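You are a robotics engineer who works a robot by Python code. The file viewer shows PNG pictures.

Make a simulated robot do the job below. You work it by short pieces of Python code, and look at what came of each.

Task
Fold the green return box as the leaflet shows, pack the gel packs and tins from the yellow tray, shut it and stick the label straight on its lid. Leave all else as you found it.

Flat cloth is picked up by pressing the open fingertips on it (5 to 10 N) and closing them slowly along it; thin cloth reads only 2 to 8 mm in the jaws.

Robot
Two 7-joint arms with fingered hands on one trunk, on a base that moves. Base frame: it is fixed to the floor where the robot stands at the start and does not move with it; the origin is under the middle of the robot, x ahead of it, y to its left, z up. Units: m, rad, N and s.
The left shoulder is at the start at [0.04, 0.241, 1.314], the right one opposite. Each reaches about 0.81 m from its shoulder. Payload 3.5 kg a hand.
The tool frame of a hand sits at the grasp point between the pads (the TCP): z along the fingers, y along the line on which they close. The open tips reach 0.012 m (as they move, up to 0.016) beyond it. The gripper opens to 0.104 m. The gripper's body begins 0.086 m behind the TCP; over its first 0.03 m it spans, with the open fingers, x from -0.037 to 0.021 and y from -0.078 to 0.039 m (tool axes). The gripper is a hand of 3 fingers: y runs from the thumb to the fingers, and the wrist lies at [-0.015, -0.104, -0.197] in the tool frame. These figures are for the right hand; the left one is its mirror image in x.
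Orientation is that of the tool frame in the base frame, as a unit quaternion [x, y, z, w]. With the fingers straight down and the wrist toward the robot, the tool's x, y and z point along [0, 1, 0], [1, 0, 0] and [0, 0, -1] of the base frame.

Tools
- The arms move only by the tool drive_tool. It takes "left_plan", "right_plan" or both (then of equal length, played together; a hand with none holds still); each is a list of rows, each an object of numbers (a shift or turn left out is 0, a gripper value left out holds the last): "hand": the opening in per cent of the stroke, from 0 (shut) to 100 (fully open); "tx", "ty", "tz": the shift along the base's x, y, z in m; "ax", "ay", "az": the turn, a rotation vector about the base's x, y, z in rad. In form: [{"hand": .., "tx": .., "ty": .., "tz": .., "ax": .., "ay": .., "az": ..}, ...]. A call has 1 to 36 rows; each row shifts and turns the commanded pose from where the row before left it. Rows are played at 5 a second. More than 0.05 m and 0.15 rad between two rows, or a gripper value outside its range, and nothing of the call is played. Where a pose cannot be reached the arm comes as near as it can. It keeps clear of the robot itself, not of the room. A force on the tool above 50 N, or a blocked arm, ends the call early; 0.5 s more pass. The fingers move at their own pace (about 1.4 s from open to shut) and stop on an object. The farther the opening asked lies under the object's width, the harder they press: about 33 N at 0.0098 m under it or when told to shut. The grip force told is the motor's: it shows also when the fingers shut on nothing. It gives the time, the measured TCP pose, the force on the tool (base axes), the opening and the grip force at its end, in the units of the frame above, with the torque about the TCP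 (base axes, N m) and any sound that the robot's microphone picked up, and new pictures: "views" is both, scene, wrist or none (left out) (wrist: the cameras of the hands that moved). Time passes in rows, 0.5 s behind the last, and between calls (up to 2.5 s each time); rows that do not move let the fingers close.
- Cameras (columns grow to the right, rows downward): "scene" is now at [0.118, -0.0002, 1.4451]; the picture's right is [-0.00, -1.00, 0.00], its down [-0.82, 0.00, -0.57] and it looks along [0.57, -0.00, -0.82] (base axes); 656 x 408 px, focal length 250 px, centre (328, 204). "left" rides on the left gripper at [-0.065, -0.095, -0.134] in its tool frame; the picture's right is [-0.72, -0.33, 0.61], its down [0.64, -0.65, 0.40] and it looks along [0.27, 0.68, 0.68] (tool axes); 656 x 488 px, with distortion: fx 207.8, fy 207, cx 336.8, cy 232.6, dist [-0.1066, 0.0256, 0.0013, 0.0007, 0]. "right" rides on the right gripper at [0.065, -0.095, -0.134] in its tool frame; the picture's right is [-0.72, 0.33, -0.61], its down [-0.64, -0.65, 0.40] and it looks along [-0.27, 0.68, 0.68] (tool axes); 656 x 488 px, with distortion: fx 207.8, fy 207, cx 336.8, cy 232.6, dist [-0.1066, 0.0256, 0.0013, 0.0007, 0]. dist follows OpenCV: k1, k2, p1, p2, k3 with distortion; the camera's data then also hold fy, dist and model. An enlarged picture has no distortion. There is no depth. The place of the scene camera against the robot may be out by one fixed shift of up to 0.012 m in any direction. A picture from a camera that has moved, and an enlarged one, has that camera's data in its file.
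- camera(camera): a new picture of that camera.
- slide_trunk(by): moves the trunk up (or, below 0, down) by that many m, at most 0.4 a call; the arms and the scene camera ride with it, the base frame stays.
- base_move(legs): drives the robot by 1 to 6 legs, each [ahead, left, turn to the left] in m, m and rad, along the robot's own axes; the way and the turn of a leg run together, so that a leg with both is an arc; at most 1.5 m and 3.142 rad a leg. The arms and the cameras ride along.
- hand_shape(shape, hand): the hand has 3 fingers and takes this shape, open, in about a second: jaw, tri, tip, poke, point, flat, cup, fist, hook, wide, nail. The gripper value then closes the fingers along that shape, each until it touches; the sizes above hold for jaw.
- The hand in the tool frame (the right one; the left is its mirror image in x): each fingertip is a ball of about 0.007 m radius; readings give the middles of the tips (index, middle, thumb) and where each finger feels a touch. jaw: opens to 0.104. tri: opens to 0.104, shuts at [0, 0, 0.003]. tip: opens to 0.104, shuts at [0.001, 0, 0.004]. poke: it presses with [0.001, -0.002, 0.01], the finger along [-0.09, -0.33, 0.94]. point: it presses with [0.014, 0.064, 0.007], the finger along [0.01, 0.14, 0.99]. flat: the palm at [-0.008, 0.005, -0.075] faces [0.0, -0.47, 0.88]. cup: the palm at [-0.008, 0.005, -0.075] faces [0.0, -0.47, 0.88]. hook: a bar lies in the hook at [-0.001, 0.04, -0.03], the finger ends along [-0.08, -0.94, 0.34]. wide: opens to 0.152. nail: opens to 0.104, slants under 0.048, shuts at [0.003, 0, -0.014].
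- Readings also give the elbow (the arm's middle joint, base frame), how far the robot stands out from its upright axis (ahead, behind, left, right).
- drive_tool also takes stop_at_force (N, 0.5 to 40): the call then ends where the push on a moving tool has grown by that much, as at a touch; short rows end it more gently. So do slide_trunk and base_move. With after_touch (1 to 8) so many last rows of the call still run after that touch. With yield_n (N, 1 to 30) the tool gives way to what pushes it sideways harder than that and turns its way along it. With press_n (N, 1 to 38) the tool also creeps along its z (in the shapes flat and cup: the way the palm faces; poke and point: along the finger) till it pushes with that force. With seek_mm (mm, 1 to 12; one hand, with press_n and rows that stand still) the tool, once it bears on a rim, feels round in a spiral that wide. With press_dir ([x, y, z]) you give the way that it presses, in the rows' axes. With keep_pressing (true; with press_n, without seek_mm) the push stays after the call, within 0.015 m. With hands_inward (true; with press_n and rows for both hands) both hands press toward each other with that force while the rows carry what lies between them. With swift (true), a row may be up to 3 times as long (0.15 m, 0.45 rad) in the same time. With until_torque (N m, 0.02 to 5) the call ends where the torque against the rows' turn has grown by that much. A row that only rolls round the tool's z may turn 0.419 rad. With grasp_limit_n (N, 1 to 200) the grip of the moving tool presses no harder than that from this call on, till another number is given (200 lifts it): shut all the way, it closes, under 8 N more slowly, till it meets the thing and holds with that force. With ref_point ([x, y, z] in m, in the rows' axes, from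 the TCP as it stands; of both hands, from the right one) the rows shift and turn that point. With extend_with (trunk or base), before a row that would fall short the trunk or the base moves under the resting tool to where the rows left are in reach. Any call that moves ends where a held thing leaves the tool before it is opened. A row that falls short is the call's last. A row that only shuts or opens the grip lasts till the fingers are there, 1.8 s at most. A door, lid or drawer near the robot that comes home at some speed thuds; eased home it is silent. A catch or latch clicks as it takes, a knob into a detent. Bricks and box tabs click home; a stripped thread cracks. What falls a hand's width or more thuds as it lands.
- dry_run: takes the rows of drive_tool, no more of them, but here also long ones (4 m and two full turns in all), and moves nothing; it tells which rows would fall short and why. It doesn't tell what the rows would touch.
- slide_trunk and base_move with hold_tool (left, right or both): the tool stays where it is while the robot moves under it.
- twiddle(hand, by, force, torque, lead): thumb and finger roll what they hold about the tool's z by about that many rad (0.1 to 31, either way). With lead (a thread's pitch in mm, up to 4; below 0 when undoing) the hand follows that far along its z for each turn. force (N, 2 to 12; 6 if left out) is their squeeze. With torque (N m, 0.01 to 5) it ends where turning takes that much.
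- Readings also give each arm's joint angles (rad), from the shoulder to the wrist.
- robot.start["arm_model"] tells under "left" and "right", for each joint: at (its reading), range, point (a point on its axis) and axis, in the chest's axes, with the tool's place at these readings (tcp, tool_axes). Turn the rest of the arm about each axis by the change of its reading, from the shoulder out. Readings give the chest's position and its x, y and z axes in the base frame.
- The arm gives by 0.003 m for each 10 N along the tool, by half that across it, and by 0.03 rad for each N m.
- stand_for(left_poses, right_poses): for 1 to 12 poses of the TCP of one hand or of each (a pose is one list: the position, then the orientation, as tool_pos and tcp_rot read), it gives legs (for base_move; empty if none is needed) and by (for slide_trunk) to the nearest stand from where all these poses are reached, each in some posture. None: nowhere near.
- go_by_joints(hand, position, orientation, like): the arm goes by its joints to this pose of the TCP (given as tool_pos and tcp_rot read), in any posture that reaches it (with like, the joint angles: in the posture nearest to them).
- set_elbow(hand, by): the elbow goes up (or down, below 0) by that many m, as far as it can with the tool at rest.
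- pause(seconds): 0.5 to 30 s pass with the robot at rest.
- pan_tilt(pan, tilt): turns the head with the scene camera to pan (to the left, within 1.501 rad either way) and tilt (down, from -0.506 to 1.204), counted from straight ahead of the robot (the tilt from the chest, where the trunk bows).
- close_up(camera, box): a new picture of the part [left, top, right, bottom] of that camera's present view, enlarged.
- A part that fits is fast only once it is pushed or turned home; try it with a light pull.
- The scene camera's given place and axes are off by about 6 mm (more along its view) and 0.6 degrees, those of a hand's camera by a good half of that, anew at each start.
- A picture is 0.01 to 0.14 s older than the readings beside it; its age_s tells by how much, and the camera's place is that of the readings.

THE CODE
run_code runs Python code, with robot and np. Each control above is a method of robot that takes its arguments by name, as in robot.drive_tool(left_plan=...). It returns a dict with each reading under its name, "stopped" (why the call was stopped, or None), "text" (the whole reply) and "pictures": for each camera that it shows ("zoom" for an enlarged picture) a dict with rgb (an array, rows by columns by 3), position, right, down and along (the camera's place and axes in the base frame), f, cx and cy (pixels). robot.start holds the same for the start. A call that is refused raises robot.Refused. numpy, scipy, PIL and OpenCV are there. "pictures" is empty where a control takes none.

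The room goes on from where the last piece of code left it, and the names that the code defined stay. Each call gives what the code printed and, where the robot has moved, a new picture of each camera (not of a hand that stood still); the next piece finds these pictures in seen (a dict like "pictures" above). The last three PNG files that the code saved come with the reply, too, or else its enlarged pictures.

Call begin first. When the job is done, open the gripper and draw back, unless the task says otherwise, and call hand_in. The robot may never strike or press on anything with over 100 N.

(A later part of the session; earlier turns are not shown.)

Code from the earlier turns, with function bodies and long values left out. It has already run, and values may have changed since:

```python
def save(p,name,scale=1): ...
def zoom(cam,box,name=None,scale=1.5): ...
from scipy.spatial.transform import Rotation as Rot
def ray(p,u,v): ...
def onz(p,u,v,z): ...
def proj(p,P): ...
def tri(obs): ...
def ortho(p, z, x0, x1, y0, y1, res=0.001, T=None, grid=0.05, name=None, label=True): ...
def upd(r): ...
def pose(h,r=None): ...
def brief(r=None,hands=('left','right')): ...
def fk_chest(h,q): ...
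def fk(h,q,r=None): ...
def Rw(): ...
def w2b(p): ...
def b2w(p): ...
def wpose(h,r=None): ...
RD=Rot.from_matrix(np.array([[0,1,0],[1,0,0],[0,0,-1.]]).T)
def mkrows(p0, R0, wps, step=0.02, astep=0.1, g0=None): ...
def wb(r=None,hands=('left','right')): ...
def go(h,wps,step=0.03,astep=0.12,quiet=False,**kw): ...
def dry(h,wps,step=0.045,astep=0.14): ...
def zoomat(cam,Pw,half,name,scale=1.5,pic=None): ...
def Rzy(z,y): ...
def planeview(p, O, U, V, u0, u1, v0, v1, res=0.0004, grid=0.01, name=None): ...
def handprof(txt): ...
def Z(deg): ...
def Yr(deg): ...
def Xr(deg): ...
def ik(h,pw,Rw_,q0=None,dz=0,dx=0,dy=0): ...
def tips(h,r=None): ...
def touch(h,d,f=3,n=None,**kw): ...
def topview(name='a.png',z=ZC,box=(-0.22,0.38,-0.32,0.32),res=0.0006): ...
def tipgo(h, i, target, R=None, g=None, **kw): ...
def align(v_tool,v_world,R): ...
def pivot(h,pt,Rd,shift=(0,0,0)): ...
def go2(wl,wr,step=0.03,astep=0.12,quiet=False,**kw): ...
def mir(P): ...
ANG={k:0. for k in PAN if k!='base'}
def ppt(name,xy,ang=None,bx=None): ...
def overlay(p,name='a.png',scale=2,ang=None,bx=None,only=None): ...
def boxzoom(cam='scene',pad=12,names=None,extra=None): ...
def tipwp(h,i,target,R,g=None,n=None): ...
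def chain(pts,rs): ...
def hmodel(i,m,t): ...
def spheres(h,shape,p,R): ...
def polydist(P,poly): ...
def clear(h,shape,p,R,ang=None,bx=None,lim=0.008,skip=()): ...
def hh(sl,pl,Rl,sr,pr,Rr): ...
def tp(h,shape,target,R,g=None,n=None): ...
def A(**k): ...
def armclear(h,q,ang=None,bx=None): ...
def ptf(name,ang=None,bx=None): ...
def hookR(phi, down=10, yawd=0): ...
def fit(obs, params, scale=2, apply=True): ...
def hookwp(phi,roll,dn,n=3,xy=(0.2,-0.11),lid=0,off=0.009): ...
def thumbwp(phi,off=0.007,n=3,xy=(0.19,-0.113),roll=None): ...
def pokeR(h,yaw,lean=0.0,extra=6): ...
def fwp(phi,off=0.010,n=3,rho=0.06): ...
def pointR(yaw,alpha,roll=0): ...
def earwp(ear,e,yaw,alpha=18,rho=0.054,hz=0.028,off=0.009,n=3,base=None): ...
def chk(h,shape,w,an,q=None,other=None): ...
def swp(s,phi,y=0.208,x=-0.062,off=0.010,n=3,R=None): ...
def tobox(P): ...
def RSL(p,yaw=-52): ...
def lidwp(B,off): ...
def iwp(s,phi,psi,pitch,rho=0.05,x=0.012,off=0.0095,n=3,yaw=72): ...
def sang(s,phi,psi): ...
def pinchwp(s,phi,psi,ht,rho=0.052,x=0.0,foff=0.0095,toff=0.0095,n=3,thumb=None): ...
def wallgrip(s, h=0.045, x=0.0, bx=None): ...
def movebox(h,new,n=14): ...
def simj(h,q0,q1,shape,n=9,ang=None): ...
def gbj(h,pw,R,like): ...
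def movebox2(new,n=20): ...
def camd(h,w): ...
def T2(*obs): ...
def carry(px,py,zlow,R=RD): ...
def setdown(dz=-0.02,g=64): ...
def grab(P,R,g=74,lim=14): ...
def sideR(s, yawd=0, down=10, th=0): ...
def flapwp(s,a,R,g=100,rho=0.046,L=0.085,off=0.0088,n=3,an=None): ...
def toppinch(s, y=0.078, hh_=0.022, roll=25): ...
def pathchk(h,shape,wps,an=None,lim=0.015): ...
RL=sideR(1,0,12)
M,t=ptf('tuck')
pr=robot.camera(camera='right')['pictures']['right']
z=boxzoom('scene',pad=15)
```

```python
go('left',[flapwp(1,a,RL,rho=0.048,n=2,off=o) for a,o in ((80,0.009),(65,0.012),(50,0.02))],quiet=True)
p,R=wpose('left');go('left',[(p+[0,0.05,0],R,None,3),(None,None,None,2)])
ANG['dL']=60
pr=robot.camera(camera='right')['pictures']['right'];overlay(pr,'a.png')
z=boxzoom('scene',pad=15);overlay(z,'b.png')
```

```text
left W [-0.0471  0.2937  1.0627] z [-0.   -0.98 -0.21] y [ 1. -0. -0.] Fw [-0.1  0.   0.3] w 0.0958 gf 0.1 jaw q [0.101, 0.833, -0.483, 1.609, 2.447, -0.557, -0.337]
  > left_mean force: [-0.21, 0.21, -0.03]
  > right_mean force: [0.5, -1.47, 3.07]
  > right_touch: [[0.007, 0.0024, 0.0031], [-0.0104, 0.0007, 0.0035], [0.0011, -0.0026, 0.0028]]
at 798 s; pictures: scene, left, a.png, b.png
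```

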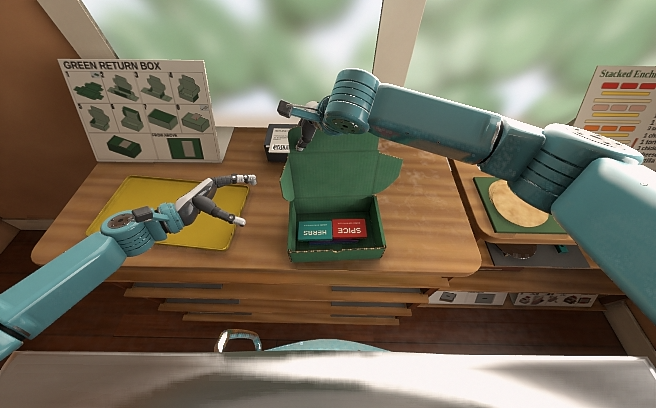

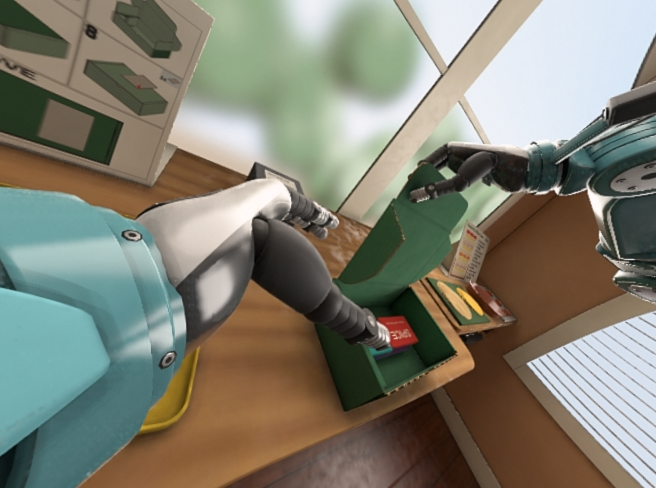

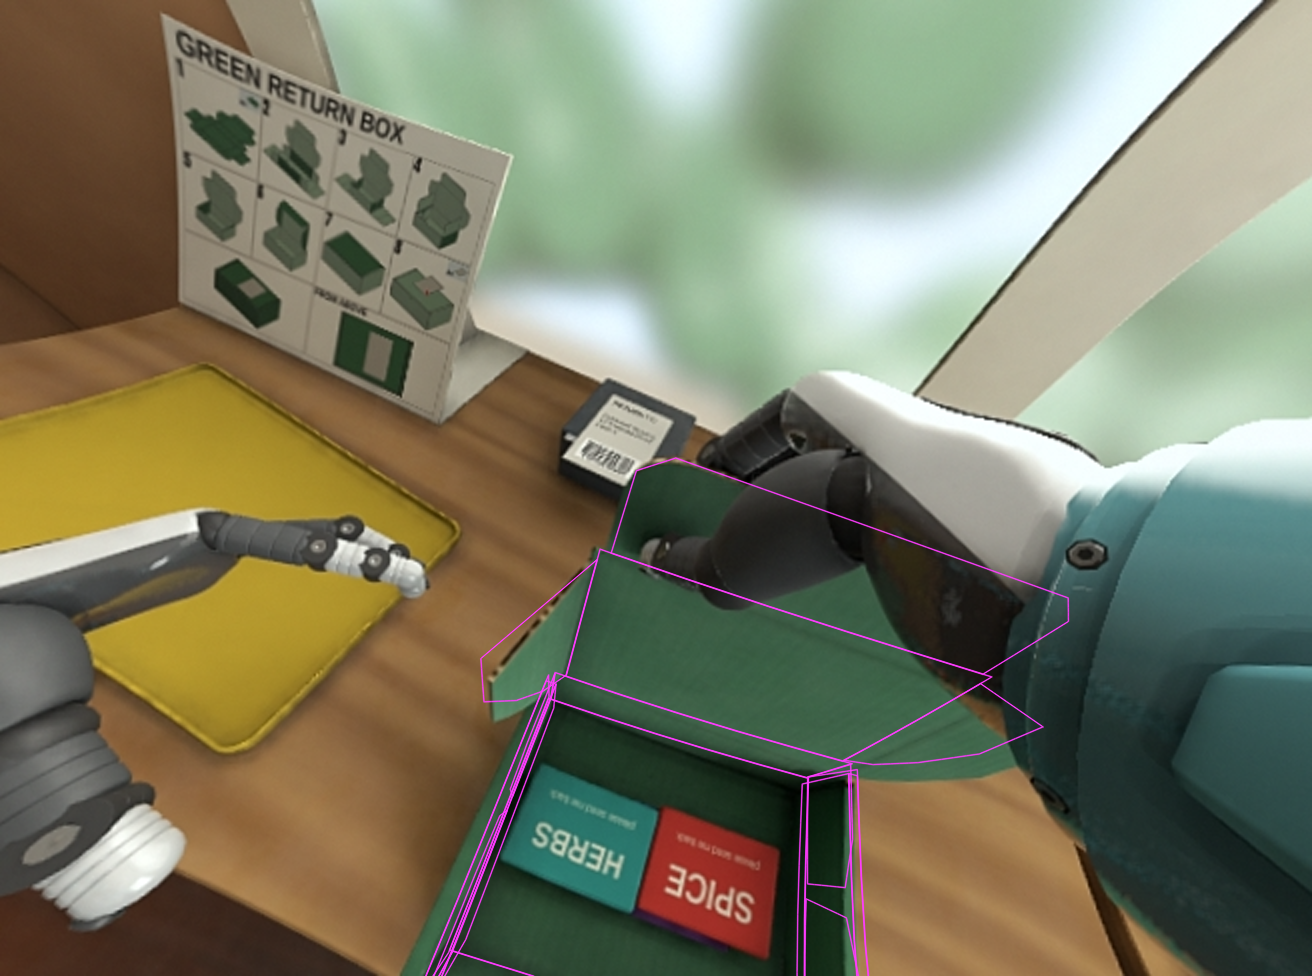

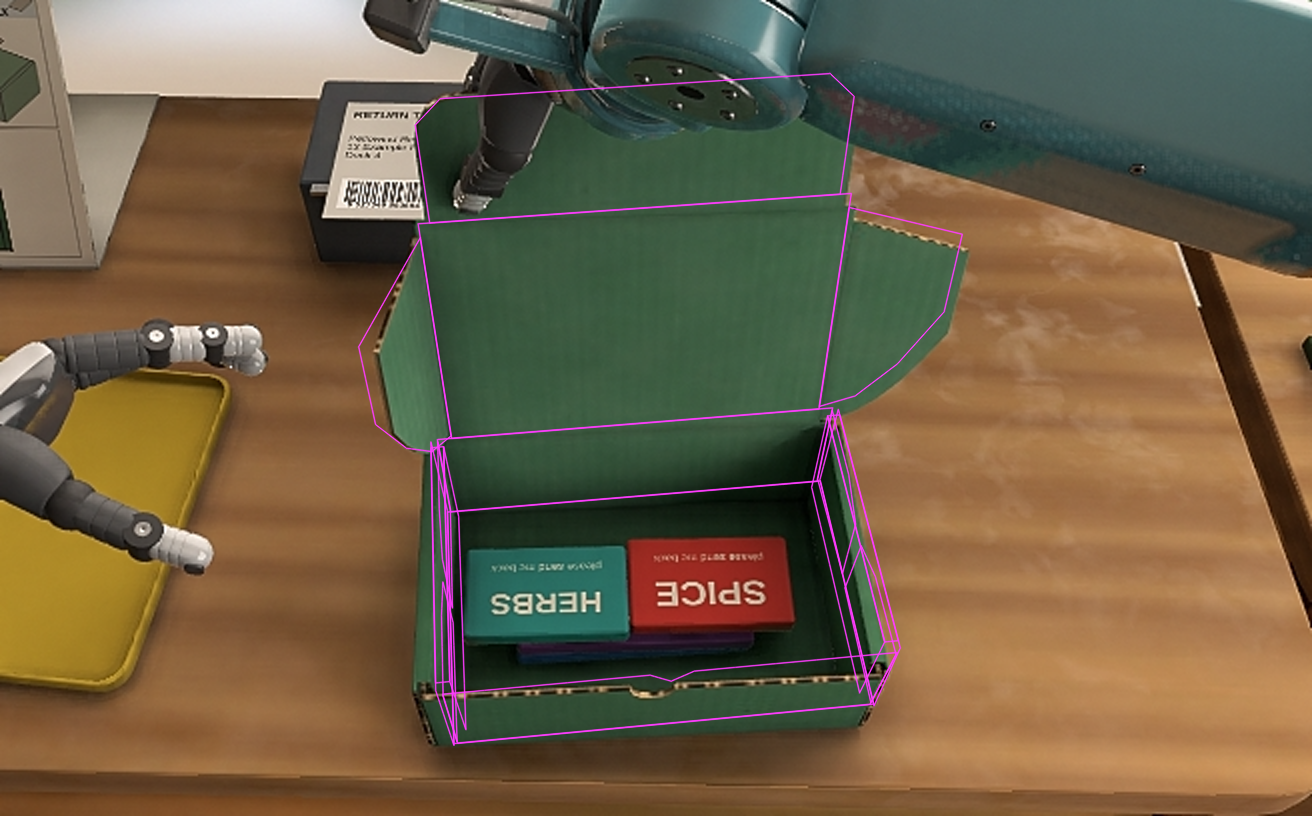

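```python
p,R=wpose('right')
go('right',[(None,None,40,5)],quiet=True)
go('right',[(p-R.apply([0,0,0.085]),R,None,5),(np.array([0.04,-0.08,1.225]),Z(10)*Xr(25)*RD,60),(np.array([-0.02,-0.17,1.16]),Z(20)*Xr(35)*RD,100)])
z=boxzoom('scene',pad=15);overlay(z,'b.png')
```

```text
right W [-0.0176 -0.1711  1.1594] z [-0.2   0.54 -0.82] y [0.94 0.34 0.  ] Fw [0.7 0.1 0. ] w 0.0993 gf 0.1 jaw q [0.925, 1.258, -0.995, 1.726, 1.95, -0.85, 0.051]
at 808 s; pictures: scene, right, b.png
```

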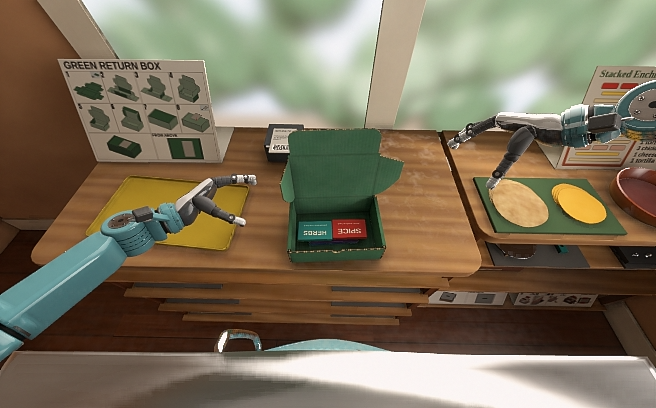

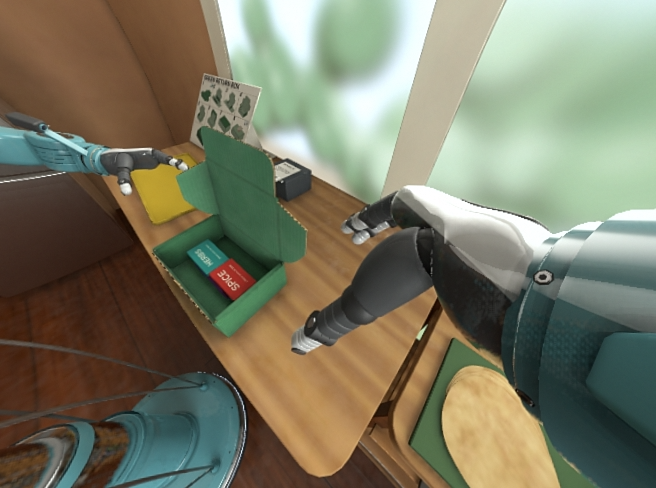

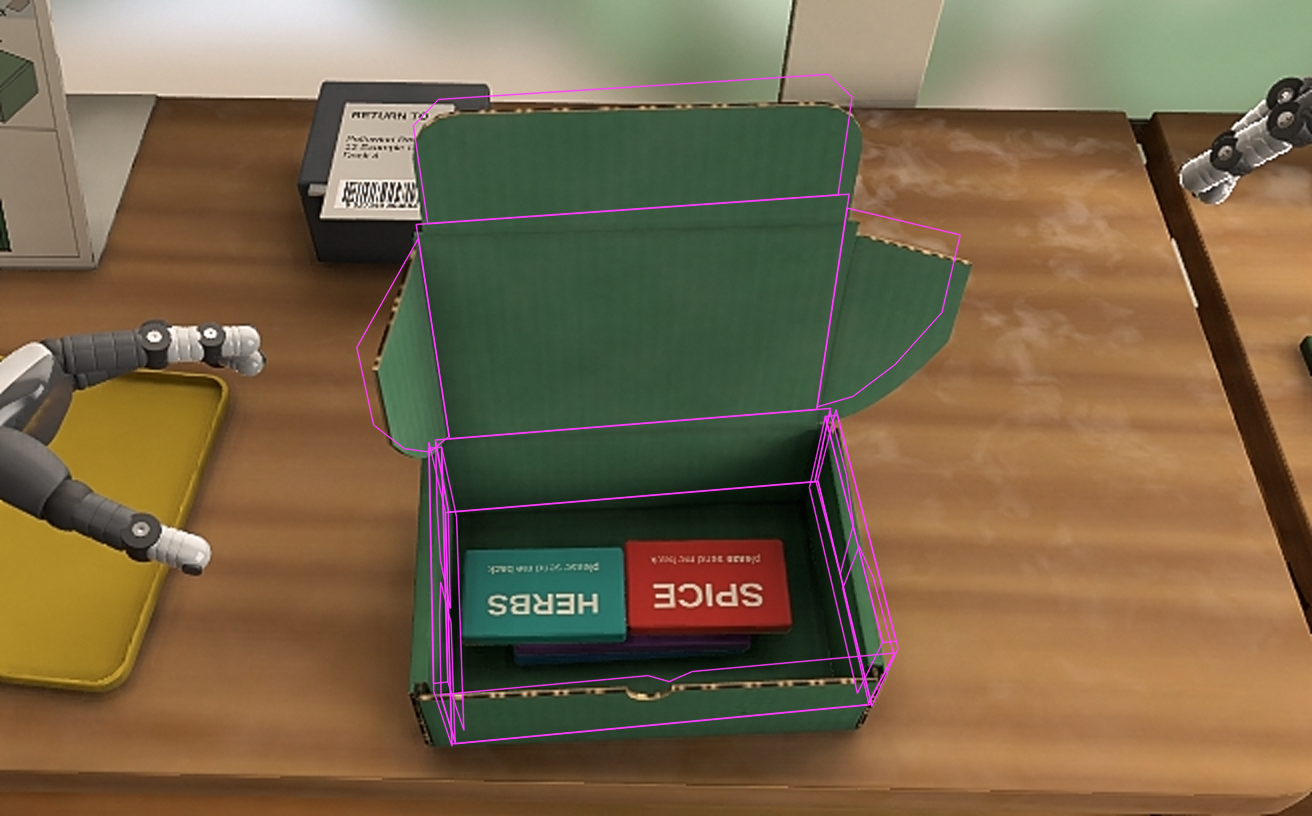

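```python
fit([(z,'base',(-0.074,-0.115),(858,727)),(z,'base',(-0.074,0.115),(431,745)),(z,'F',(-0.1455,0.113),(415,696)),(z,'F',(-0.1455,-0.113),(881,680)),(z,'dR',(0.258,-0.166),(969,264)),(z,'lid',(0.287,-0.105),(857,222)),(z,'lid',(0.287,0.105),(416,235)),(z,'dL',(0.258,0.166),(376,370)),(z,'dL',(0.208,0.166),(387,441)),(z,'B',(0.143,-0.113),(830,422)),(z,'tuck',(0.351,-0.087),(838,103)),(z,'tuck',(0.351,0.087),(440,113))],['x','y','yaw','F','B','lid','dL','tuck'])
overlay(z,'b.png')
ws=toppinch(-1,roll=25)
pl,Rl=wpose('left')
WL=[(np.array([-0.04,0.36,1.15]),Z(-15)*Xr(-50)*RD,70),(np.array([0.03,0.30,1.225]),Z(-8)*Xr(-30)*RD,40),(ws[0]-ws[1].apply([0,0,0.085]),ws[1],40)]
pathchk('left',('jaw',70),WL);pathchk('left',('jaw',40),WL+[ws+(40,)]);dry('left',WL)
RR=sideR(-1,0,12)
w0=flapwp(-1,0,RR,off=0.022)
WR=[(w0[0]+[-0.01,-0.08,0.03],Rot.from_rotvec((RR*wpose('right')[1].inv()).as_rotvec()*0.6)*wpose('right')[1],100),(w0[0]+[0,-0.055,0.005],RR,100)]
pathchk('right',('jaw',100),WR+[w0]);dry('right',WR+[w0]);
```

```text
{'x': -0.0486, 'y': 0.0908, 'yaw': 2.8712, 'F': 86.9559, 'B': 83.2251, 'lid': 2.0888, 'dL': 72.1086, 'tuck': -3.8172} res px [-1.  1.  1. -1.  4.  1. -2. -0.  1.  1. -0.  1. -1.  1. -2. -1.  3. -2.  1. -0. -0. -0. -2.  0.]
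1 [-0.04  0.36  1.15] [ 0.54  1.2  -0.67  1.75  2.08 -0.79  0.05] 0.0 (0.485, 1.29)  
1 [0.03  0.3   1.225] [ 1.05  0.95 -0.85  1.85  1.33 -1.09  0.77] 0.0 (0.452, 1.38)  
1 [0.05  0.055 1.216] [ 1.24  0.22 -1.12  1.65  0.69 -1.39  1.42] 0.0 (0.415, 1.37)  
1 [-0.04  0.36  1.15] [ 0.54  1.2  -0.67  1.75  2.08 -0.79  0.05] 0.0 (0.485, 1.29)  
1 [0.03  0.3   1.225] [ 1.05  0.95 -0.85  1.85  1.33 -1.09  0.77] 0.0 (0.452, 1.38)  
1 [0.05  0.055 1.216] [ 1.24  0.22 -1.12  1.65  0.69 -1.39  1.42] 0.0 (0.415, 1.37)  
0.25 [0.051 0.046 1.197] [ 1.21  0.2  -1.15  1.63  0.65 -1.36  1.43] 0.0 (0.416, 1.35) tuck/m3:15 
0.5 [0.051 0.037 1.177] [ 1.18  0.18 -1.17  1.59  0.62 -1.32  1.44] 0.0 (0.418, 1.33) tuck/i3:11 tuck/m3:12 
0.75 [0.052 0.028 1.158] [ 1.16  0.15 -1.2   1.56  0.58 -1.29  1.45] 0.0 (0.42, 1.32) tuck/i3:14 
1 [0.052 0.019 1.139] [ 1.13  0.13 -1.22  1.51  0.55 -1.25  1.46] 0.0 (0.423, 1.3)  
every row is in reach
left fingertips at the last pose, as now bent (base frame): [[0.602, 0.018, 1.216], [0.596, 0.031, 1.207], [0.493, -0.028, 1.215]]
1 [ 0.001 -0.14   1.087] [ 0.55  1.04 -0.82  1.44  2.43 -0.71 -0.31] 0.0 (0.514, 1.21)  
1 [ 0.011 -0.115  1.062] [ 0.4   0.84 -0.68  1.27  2.64 -0.76 -0.45] 0.0 (0.514, 1.16)  
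0.5 [ 0.011 -0.088  1.059] [ 0.4   0.81 -0.71  1.32  2.62 -0.68 -0.44] 0.0 (0.496, 1.16) dR/i3:14 
0.75 [ 0.011 -0.074  1.058] [ 0.4   0.79 -0.72  1.34  2.61 -0.64 -0.43] 0.0 (0.487, 1.15) dR/i3:11 dR/m3:13 
1 [ 0.011 -0.06   1.057] [ 0.4   0.78 -0.74  1.36  2.59 -0.61 -0.43] 0.0 (0.478, 1.15) dR/i2:13 dR/i3:12 dR/m3:13 
every row is in reach
right fingertips at the last pose, as now bent (base frame): [[0.604, -0.094, 1.063], [0.606, -0.096, 1.046], [0.499, -0.147, 1.057]]
at 811 s; pictures: scene, b.png
```

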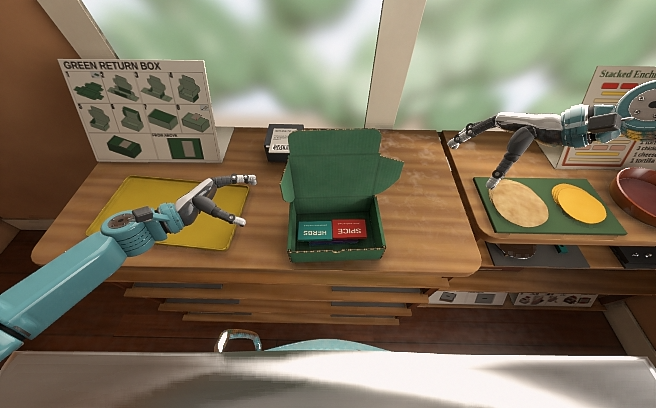

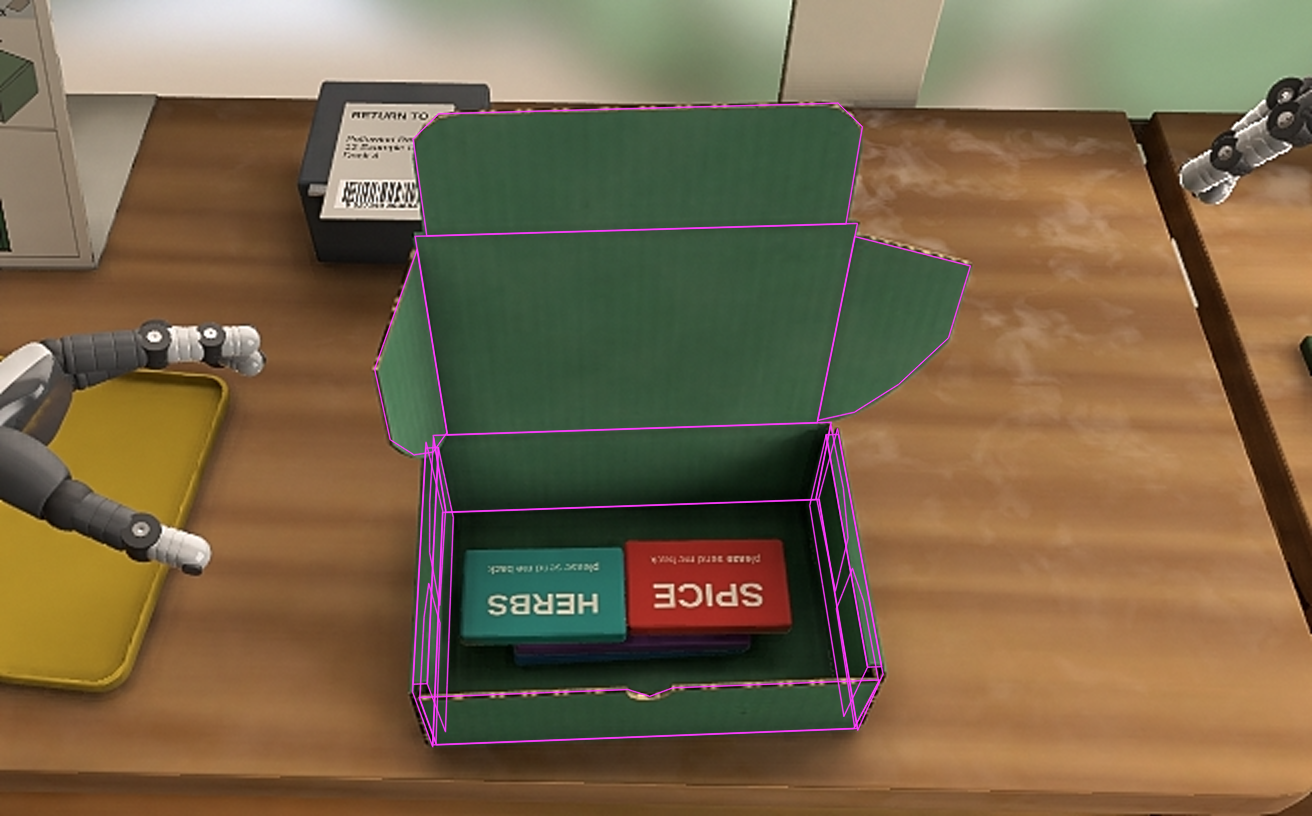

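```python
go('right',WR+[(None,None,None,1)],quiet=True)
go('left',WL+[(None,None,None,1)],quiet=True)
ws=(ws[0]+[-0.002,0,0],ws[1])
go('left',[(ws[0]-ws[1].apply([0,0,0.06]),ws[1],None,2),(ws[0],ws[1],None,5),(None,None,None,1)],quiet=True)
go('left',[(None,None,0,8)],grasp_limit_n=25)
go('right',[flapwp(-1,0,RR,off=0.02,n=5),(None,None,None,2)])
go('left',[(None,None,None,6)],press_n=3,keep_pressing=True,press_dir=[0,0,-1],quiet=True)
go('right',[flapwp(-1,a,RR,rho=0.047,n=3) for a in (0,12,25,38,50)]+[(None,None,None,3)])
ANG['dR']=45
pl=robot.camera(camera='left')['pictures']['left'];overlay(pl,'a.png')
z=boxzoom('scene',pad=15);overlay(z,'b.png')
```

```text
left W [0.0474 0.0226 1.139 ] z [ 0.02 -0.43 -0.9 ] y [1.   0.04 0.  ] Fw [ 0.6  0.5 -0.2] w 0.0 gf 25.1 jaw q [1.148, 0.157, -1.253, 1.546, 0.565, -1.237, 1.491]
  > left_mean force: [-0.02, 0.23, 0.15]
  > left_touch: [[-0.0074, 0.0009, 0.0036], [0.0081, 0.0001, 0.0037], [-0.0013, -0.0018, 0.0031]]
  > right_mean force: [0.11, -0.06, -0.07]
right W [ 0.0121 -0.0595  1.0537] z [-0.04  0.98 -0.21] y [1.   0.05 0.01] Fw [-0.1 -0.5  0.1] w 0.0993 gf 0.0 jaw q [0.353, 0.723, -0.62, 1.354, 2.438, -0.644, -0.34]
  > left_mean force: [-0.13, -0.2, 0.26]
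  > left_touch: [[-0.0074, 0.0007, 0.0034], [0.0067, -0.0001, 0.0044], [-0.0005, -0.002, 0.0032]]
  > right_mean force: [0.13, -0.09, 0.11]
right W [-0.0426 -0.0568  1.0619] z [-0.05  0.98 -0.2 ] y [ 1.    0.05 -0.  ] Fw [ 3.8  0.3 -0.1] w 0.1011 gf 0.0 jaw q [0.145, 0.822, -0.545, 1.613, 2.454, -0.541, -0.335]
  > left_mean force: [-1.75, -0.27, 1.38]
  > left_touch: [[-0.0071, 0.0016, 0.0014], [0.0138, 0.0011, 0.0031], [0.0002, -0.0023, 0.0035]]
  > right_mean force: [2.92, 0.11, -0.16]
  > right_touch: [[0.0078, 0.0465, 0.0067], -, -]
at 831 s; pictures: scene, right, left, a.png, b.png
```

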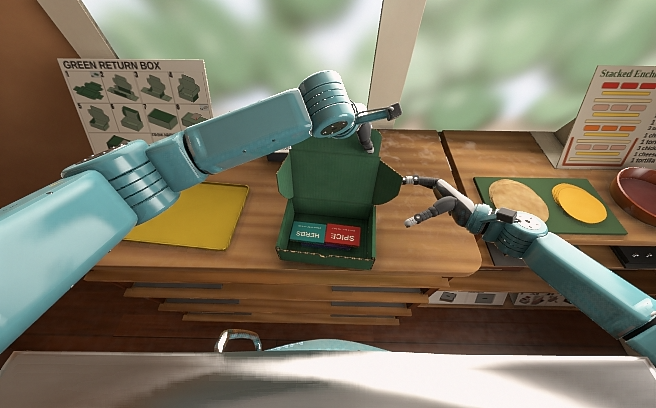

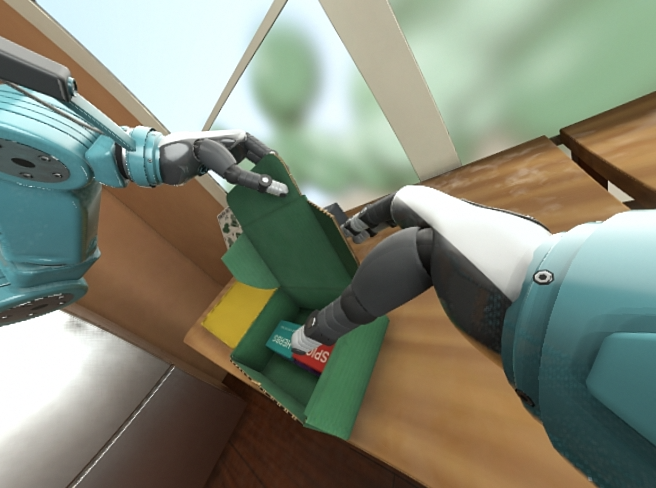

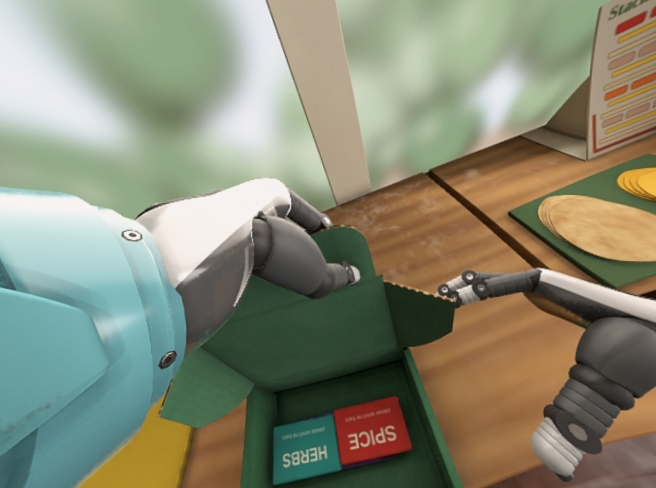

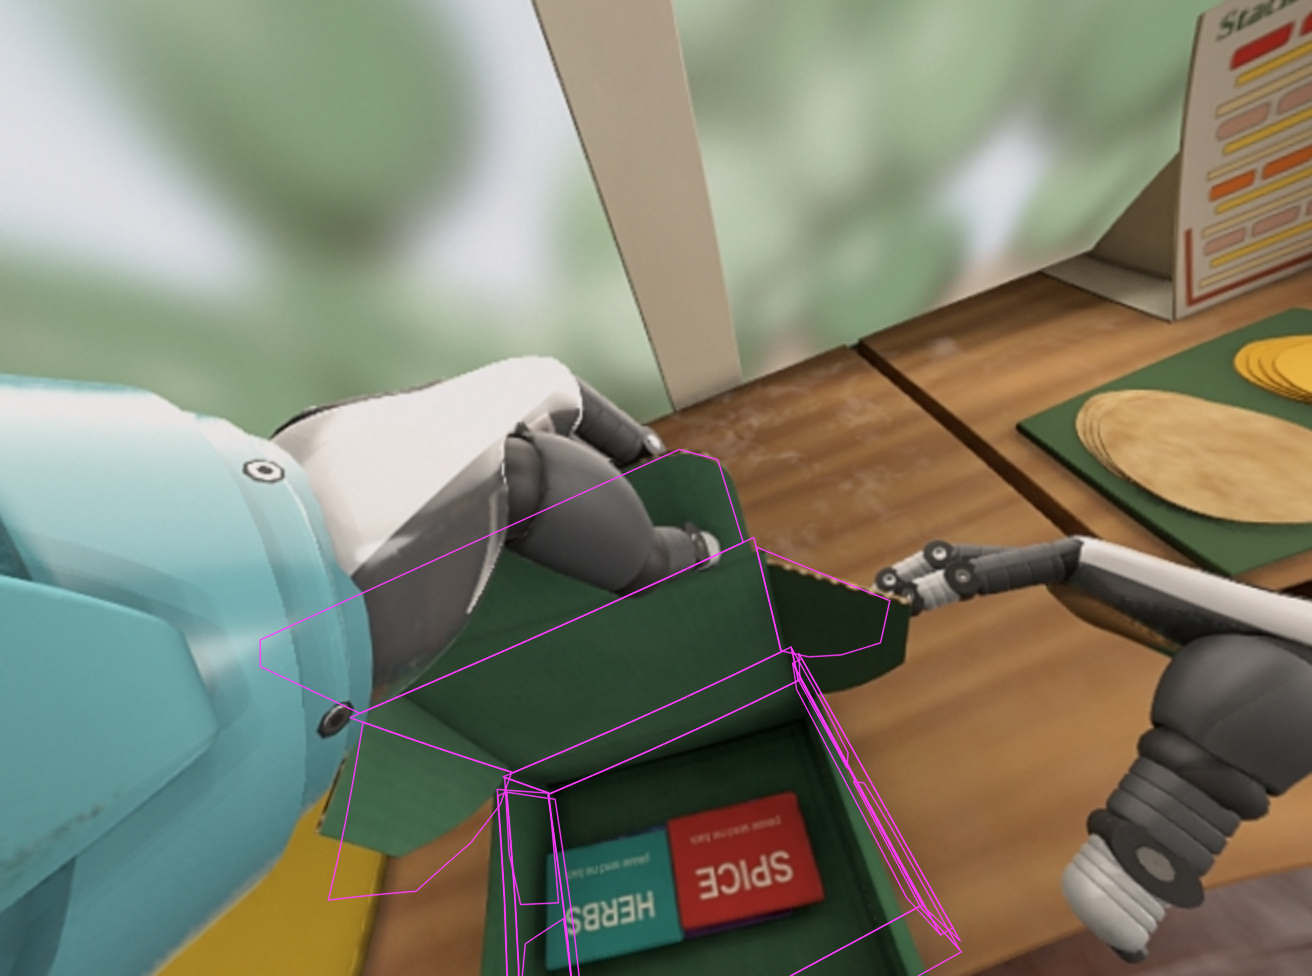

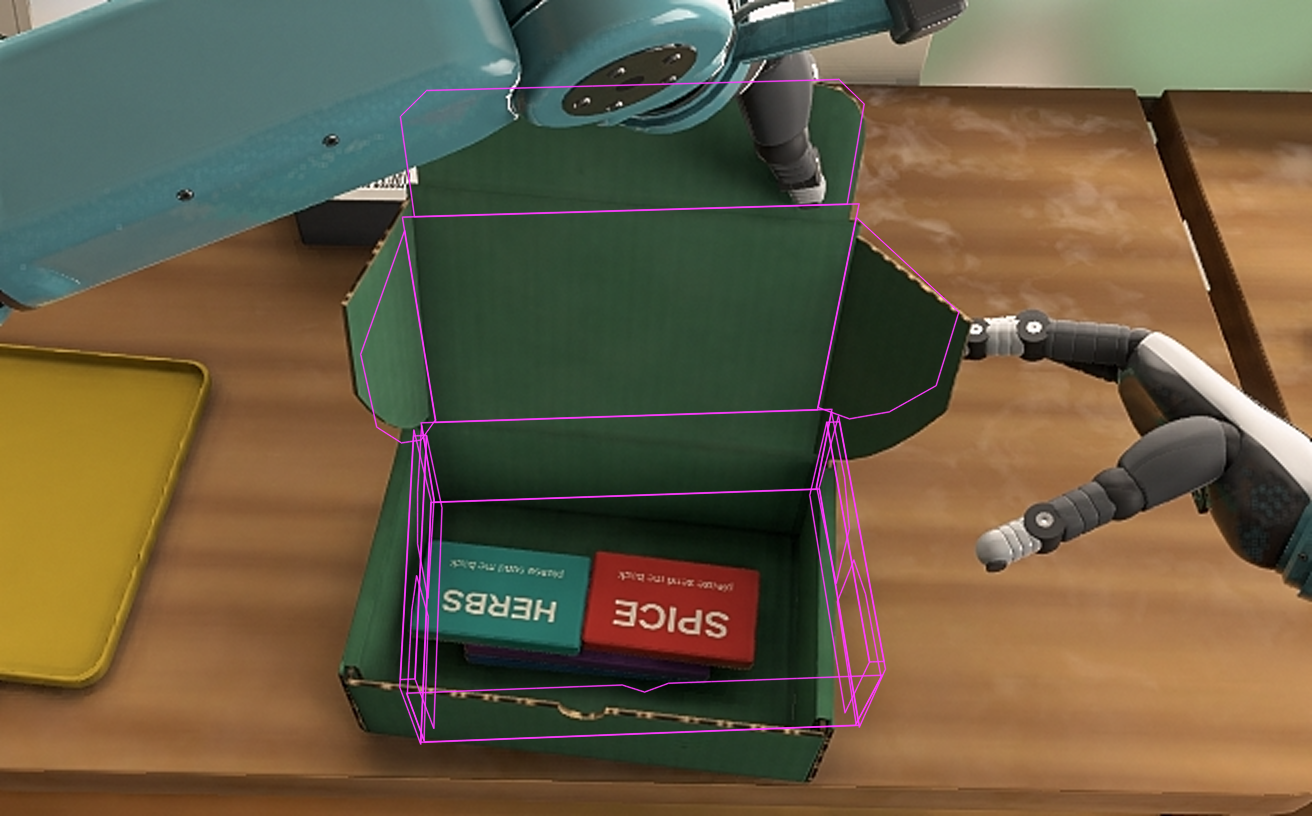

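```python
fit([(z,'base',(-0.074,-0.115),(810,780)),(z,'base',(-0.074,0.115),(365,729)),(z,'F',(-0.1455,0.113),(346,680)),(z,'F',(-0.1455,-0.113),(826,734)),(z,'dR',(0.258,-0.166),(968,322)),(z,'dR',(0.208,-0.166),(946,408)),(z,'lid',(0.287,-0.105),(858,221)),(z,'dL',(0.258,0.166),(345,303)),(z,'dL',(0.208,0.166),(358,392)),(z,'B',(0.143,-0.113),(826,456))],['x','y','yaw','F','B','lid','dL','dR'])
overlay(z,'b.png');overlay(pl,'a.png')
M,t=ptf('dR');print(((tips('right')-t)@M).round(4))
```

```text
{'x': -0.0608, 'y': 0.1079, 'yaw': -6.1262, 'F': 86.8784, 'B': 84.9104, 'lid': -8.5608, 'dL': 73.3615, 'dR': 29.1325} res px [-2. -0.  3.  1.  1.  1. -1. -1.  0.  0. -2. -1. -0.  2.  1.  1. -1. -2.  2.  1.]
[[ 0.2385 -0.1517 -0.006 ]
 [ 0.2234 -0.1484 -0.017 ]
 [ 0.2064 -0.2201  0.0754]]
at 831 s; pictures: b.png, a.png
```

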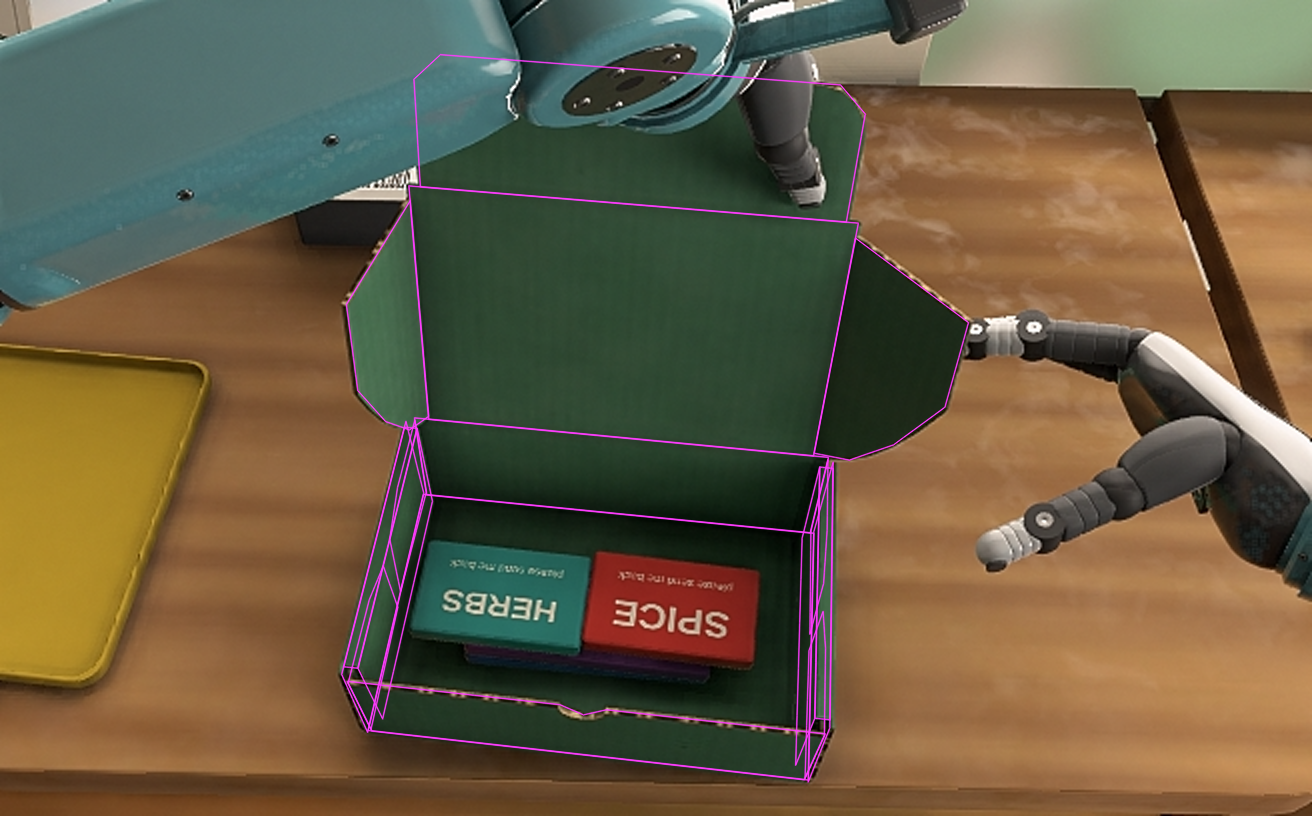

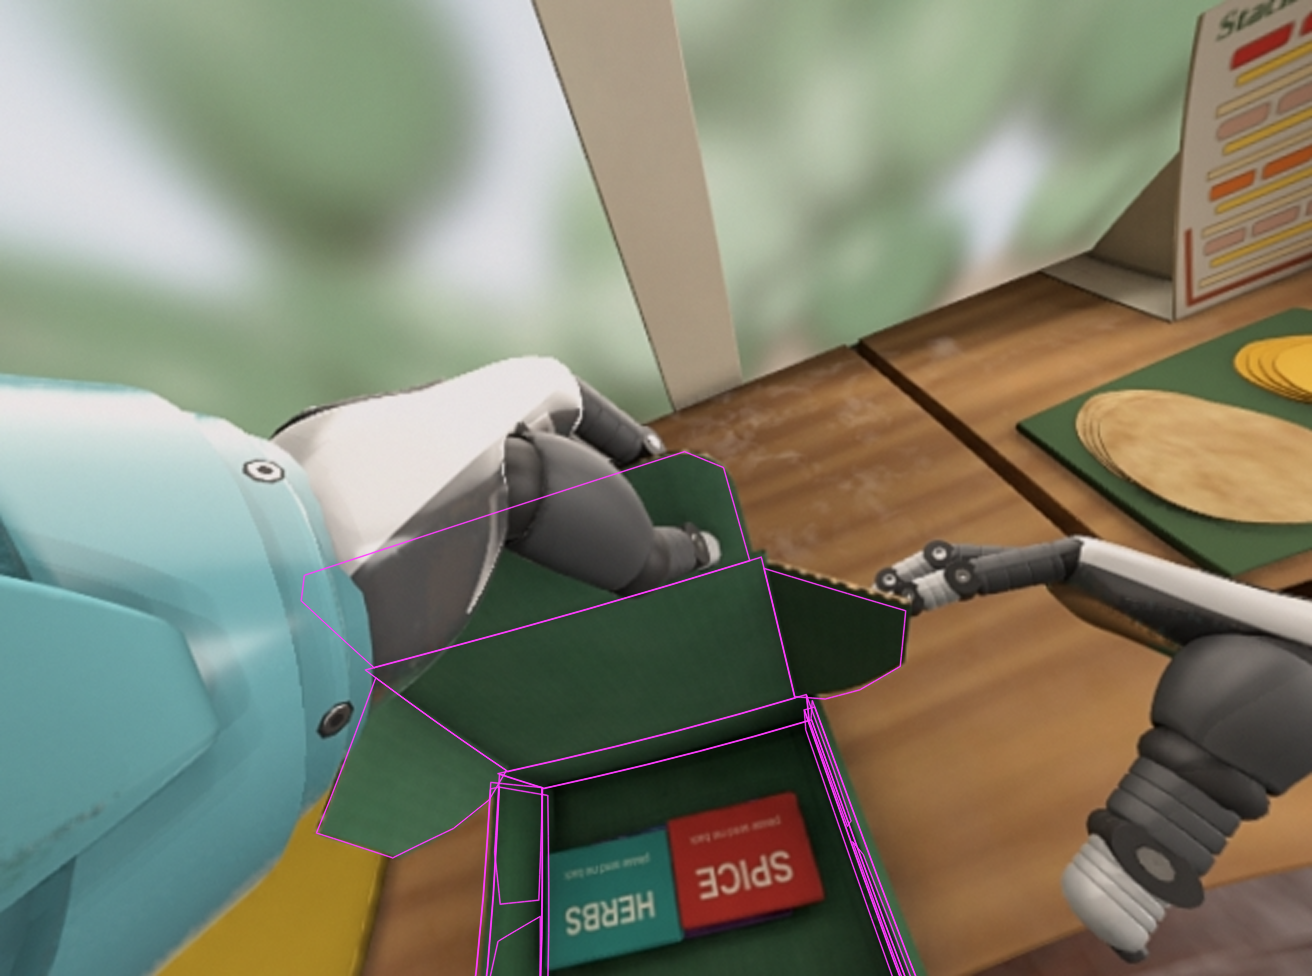

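```python
go('right',[flapwp(-1,a,RR,rho=0.047,n=3,off=0.007,L=0.09) for a in (40,52,64,76,86)]+[(None,None,None,3)])
ANG['dR']=86
pl=robot.camera(camera='left')['pictures']['left'];overlay(pl,'a.png')
z=boxzoom('scene',pad=15);overlay(z,'b.png')
```

```text
right W [-0.077  -0.0189  1.0732] z [-0.05  0.98 -0.21] y [ 1.    0.05 -0.  ] Fw [ 0.5 -1.4  0.5] w 0.101 gf 0.2 jaw q [0.077, 0.855, -0.59, 1.806, 2.389, -0.377, -0.284]
  > left_mean force: [-0.72, -0.46, 2.45]
  > left_touch: [[-0.0051, 0.0009, 0.0008], [0.0122, 0.0022, 0.003], [-0.0002, -0.0022, 0.0041]]
  > right_mean force: [0.92, -1.54, -0.12]
  > right_touch: [[0.0092, 0.0537, 0.0108], -, -]
at 835 s; pictures: scene, right, a.png, b.png
```

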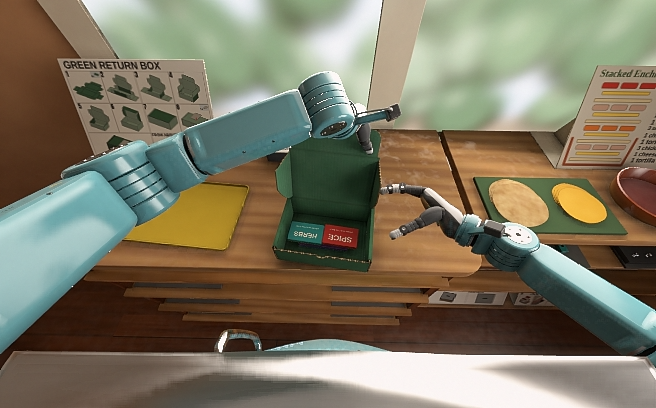

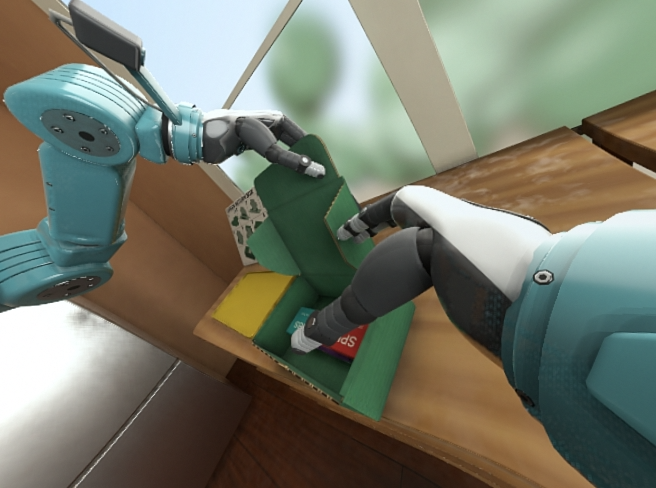

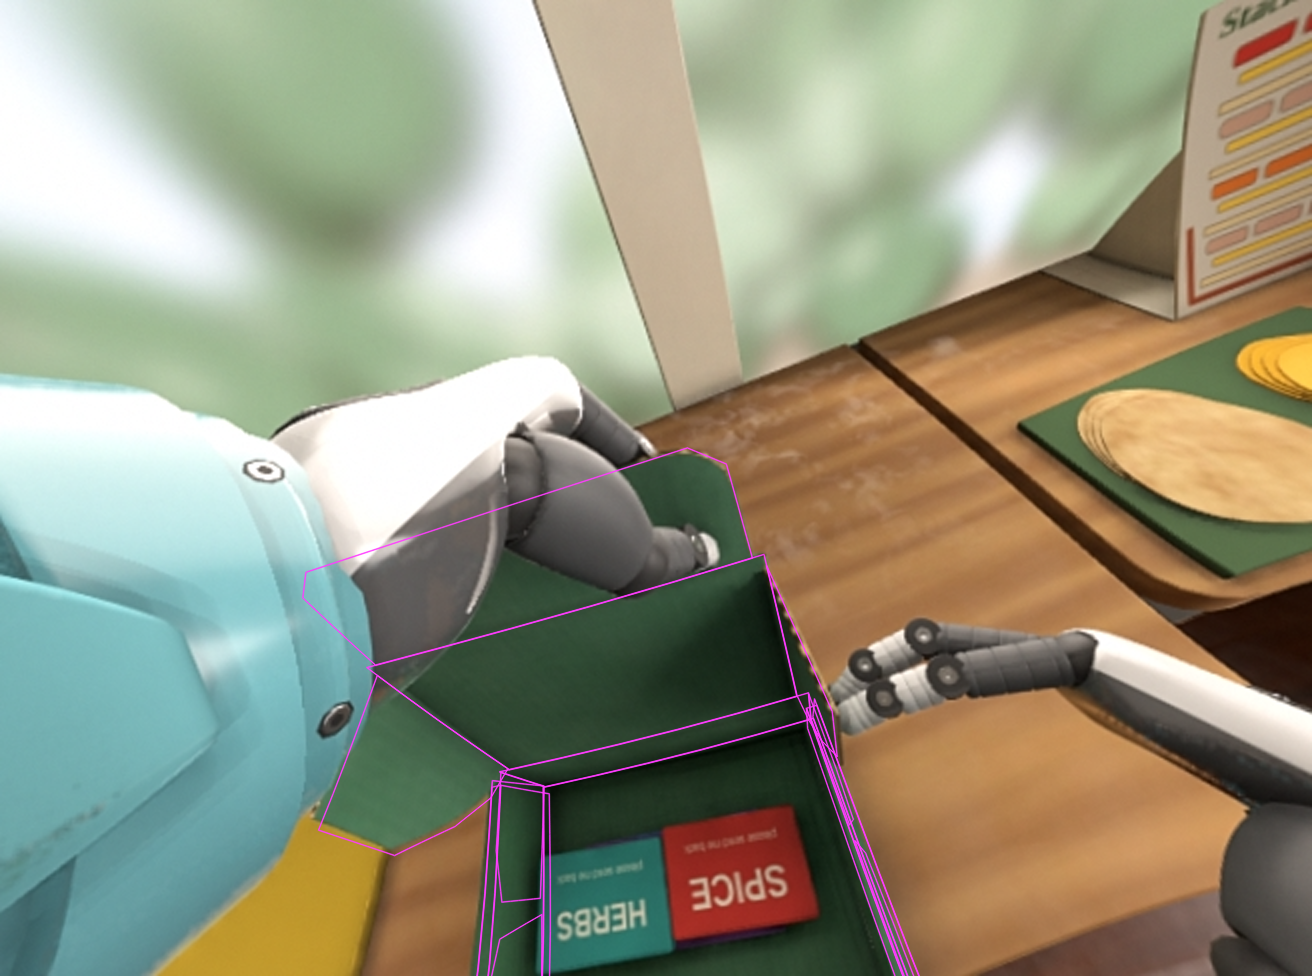

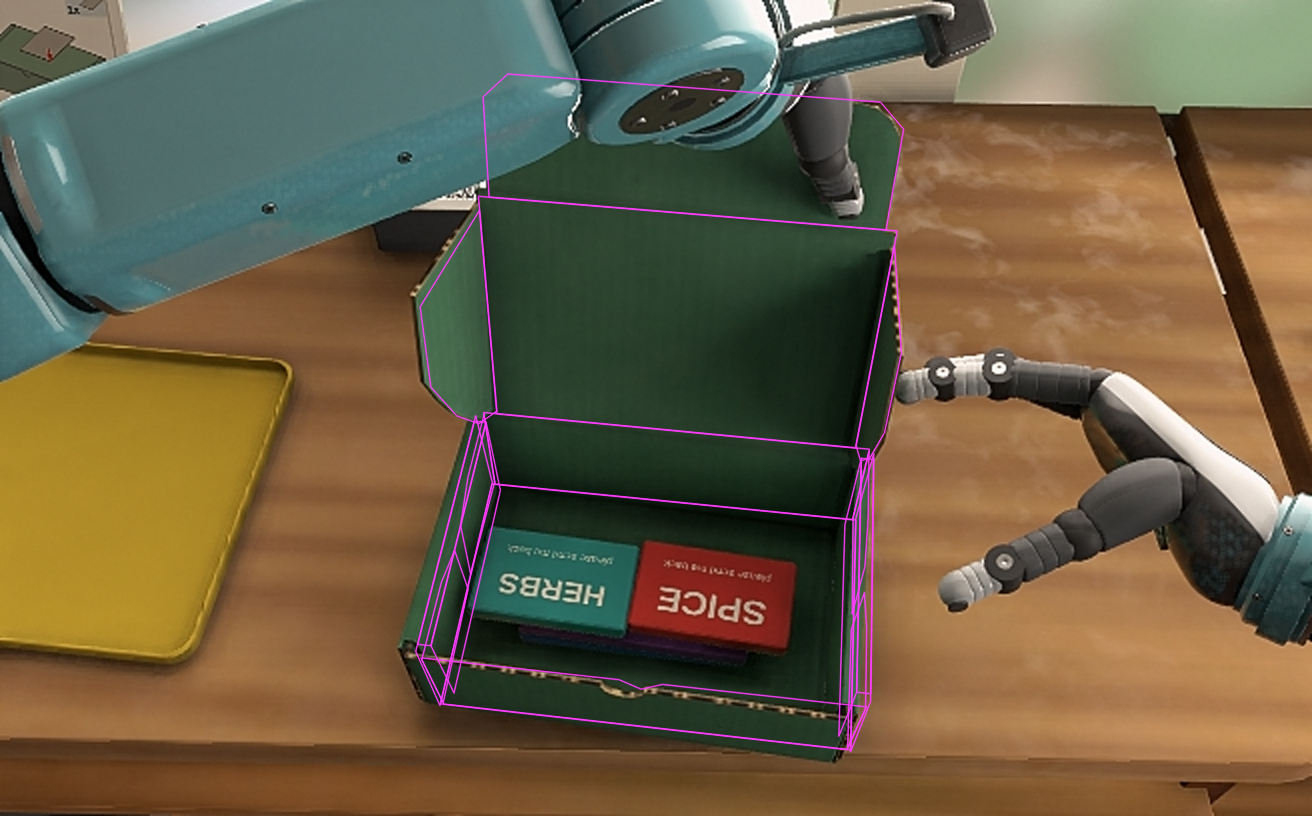

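```python
go('right',[flapwp(-1,a,RR,rho=0.047,n=2,off=o,L=0.09) for a,o in ((74,0.009),(60,0.012),(48,0.02))],quiet=True)
p,R=wpose('right');go('right',[(p+[0,-0.05,0],R,None,3),(np.array([-0.09,-0.14,1.07]),Z(30)*Xr(45)*RD,60),(np.array([-0.12,-0.08,1.06]),Z(75)*RD,36)])
p,R=wpose('left')
go('left',[(None,None,40,5)],quiet=True)
go('left',[(p-R.apply([0,0,0.085]),R,None,5),(np.array([0.02,0.28,1.23]),Z(-10)*Xr(-25)*RD,36),(np.array([-0.05,0.36,1.15]),Z(-40)*Xr(-10)*RD,36),(np.array([-0.08,0.30,1.06]),Z(-85)*RD,36)])
z=boxzoom('scene',pad=20);overlay(z,'b.png')
```

```text
right W [-0.1222 -0.0814  1.0601] z [ 0. -0. -1.] y [ 0.25  0.97 -0.  ] Fw [-0.3 -0.5  0.7] w 0.037 gf 0.1 jaw q [0.562, 1.031, -0.798, 2.103, 1.381, -1.07, -0.515]
  > left_touch: [[-0.0067, 0.0015, 0.002], [0.0128, 0.0015, 0.0038], [0.0021, -0.0021, 0.0039]]
left W [-0.0801  0.3     1.0596] z [-0.  0. -1.] y [ 0.08 -1.   -0.  ] Fw [ 0.3 -0.2  0.5] w 0.0378 gf 0.0 jaw q [0.862, 0.948, -1.045, 1.831, 1.62, -1.108, -0.836]
at 850 s; pictures: scene, right, left, b.png
```

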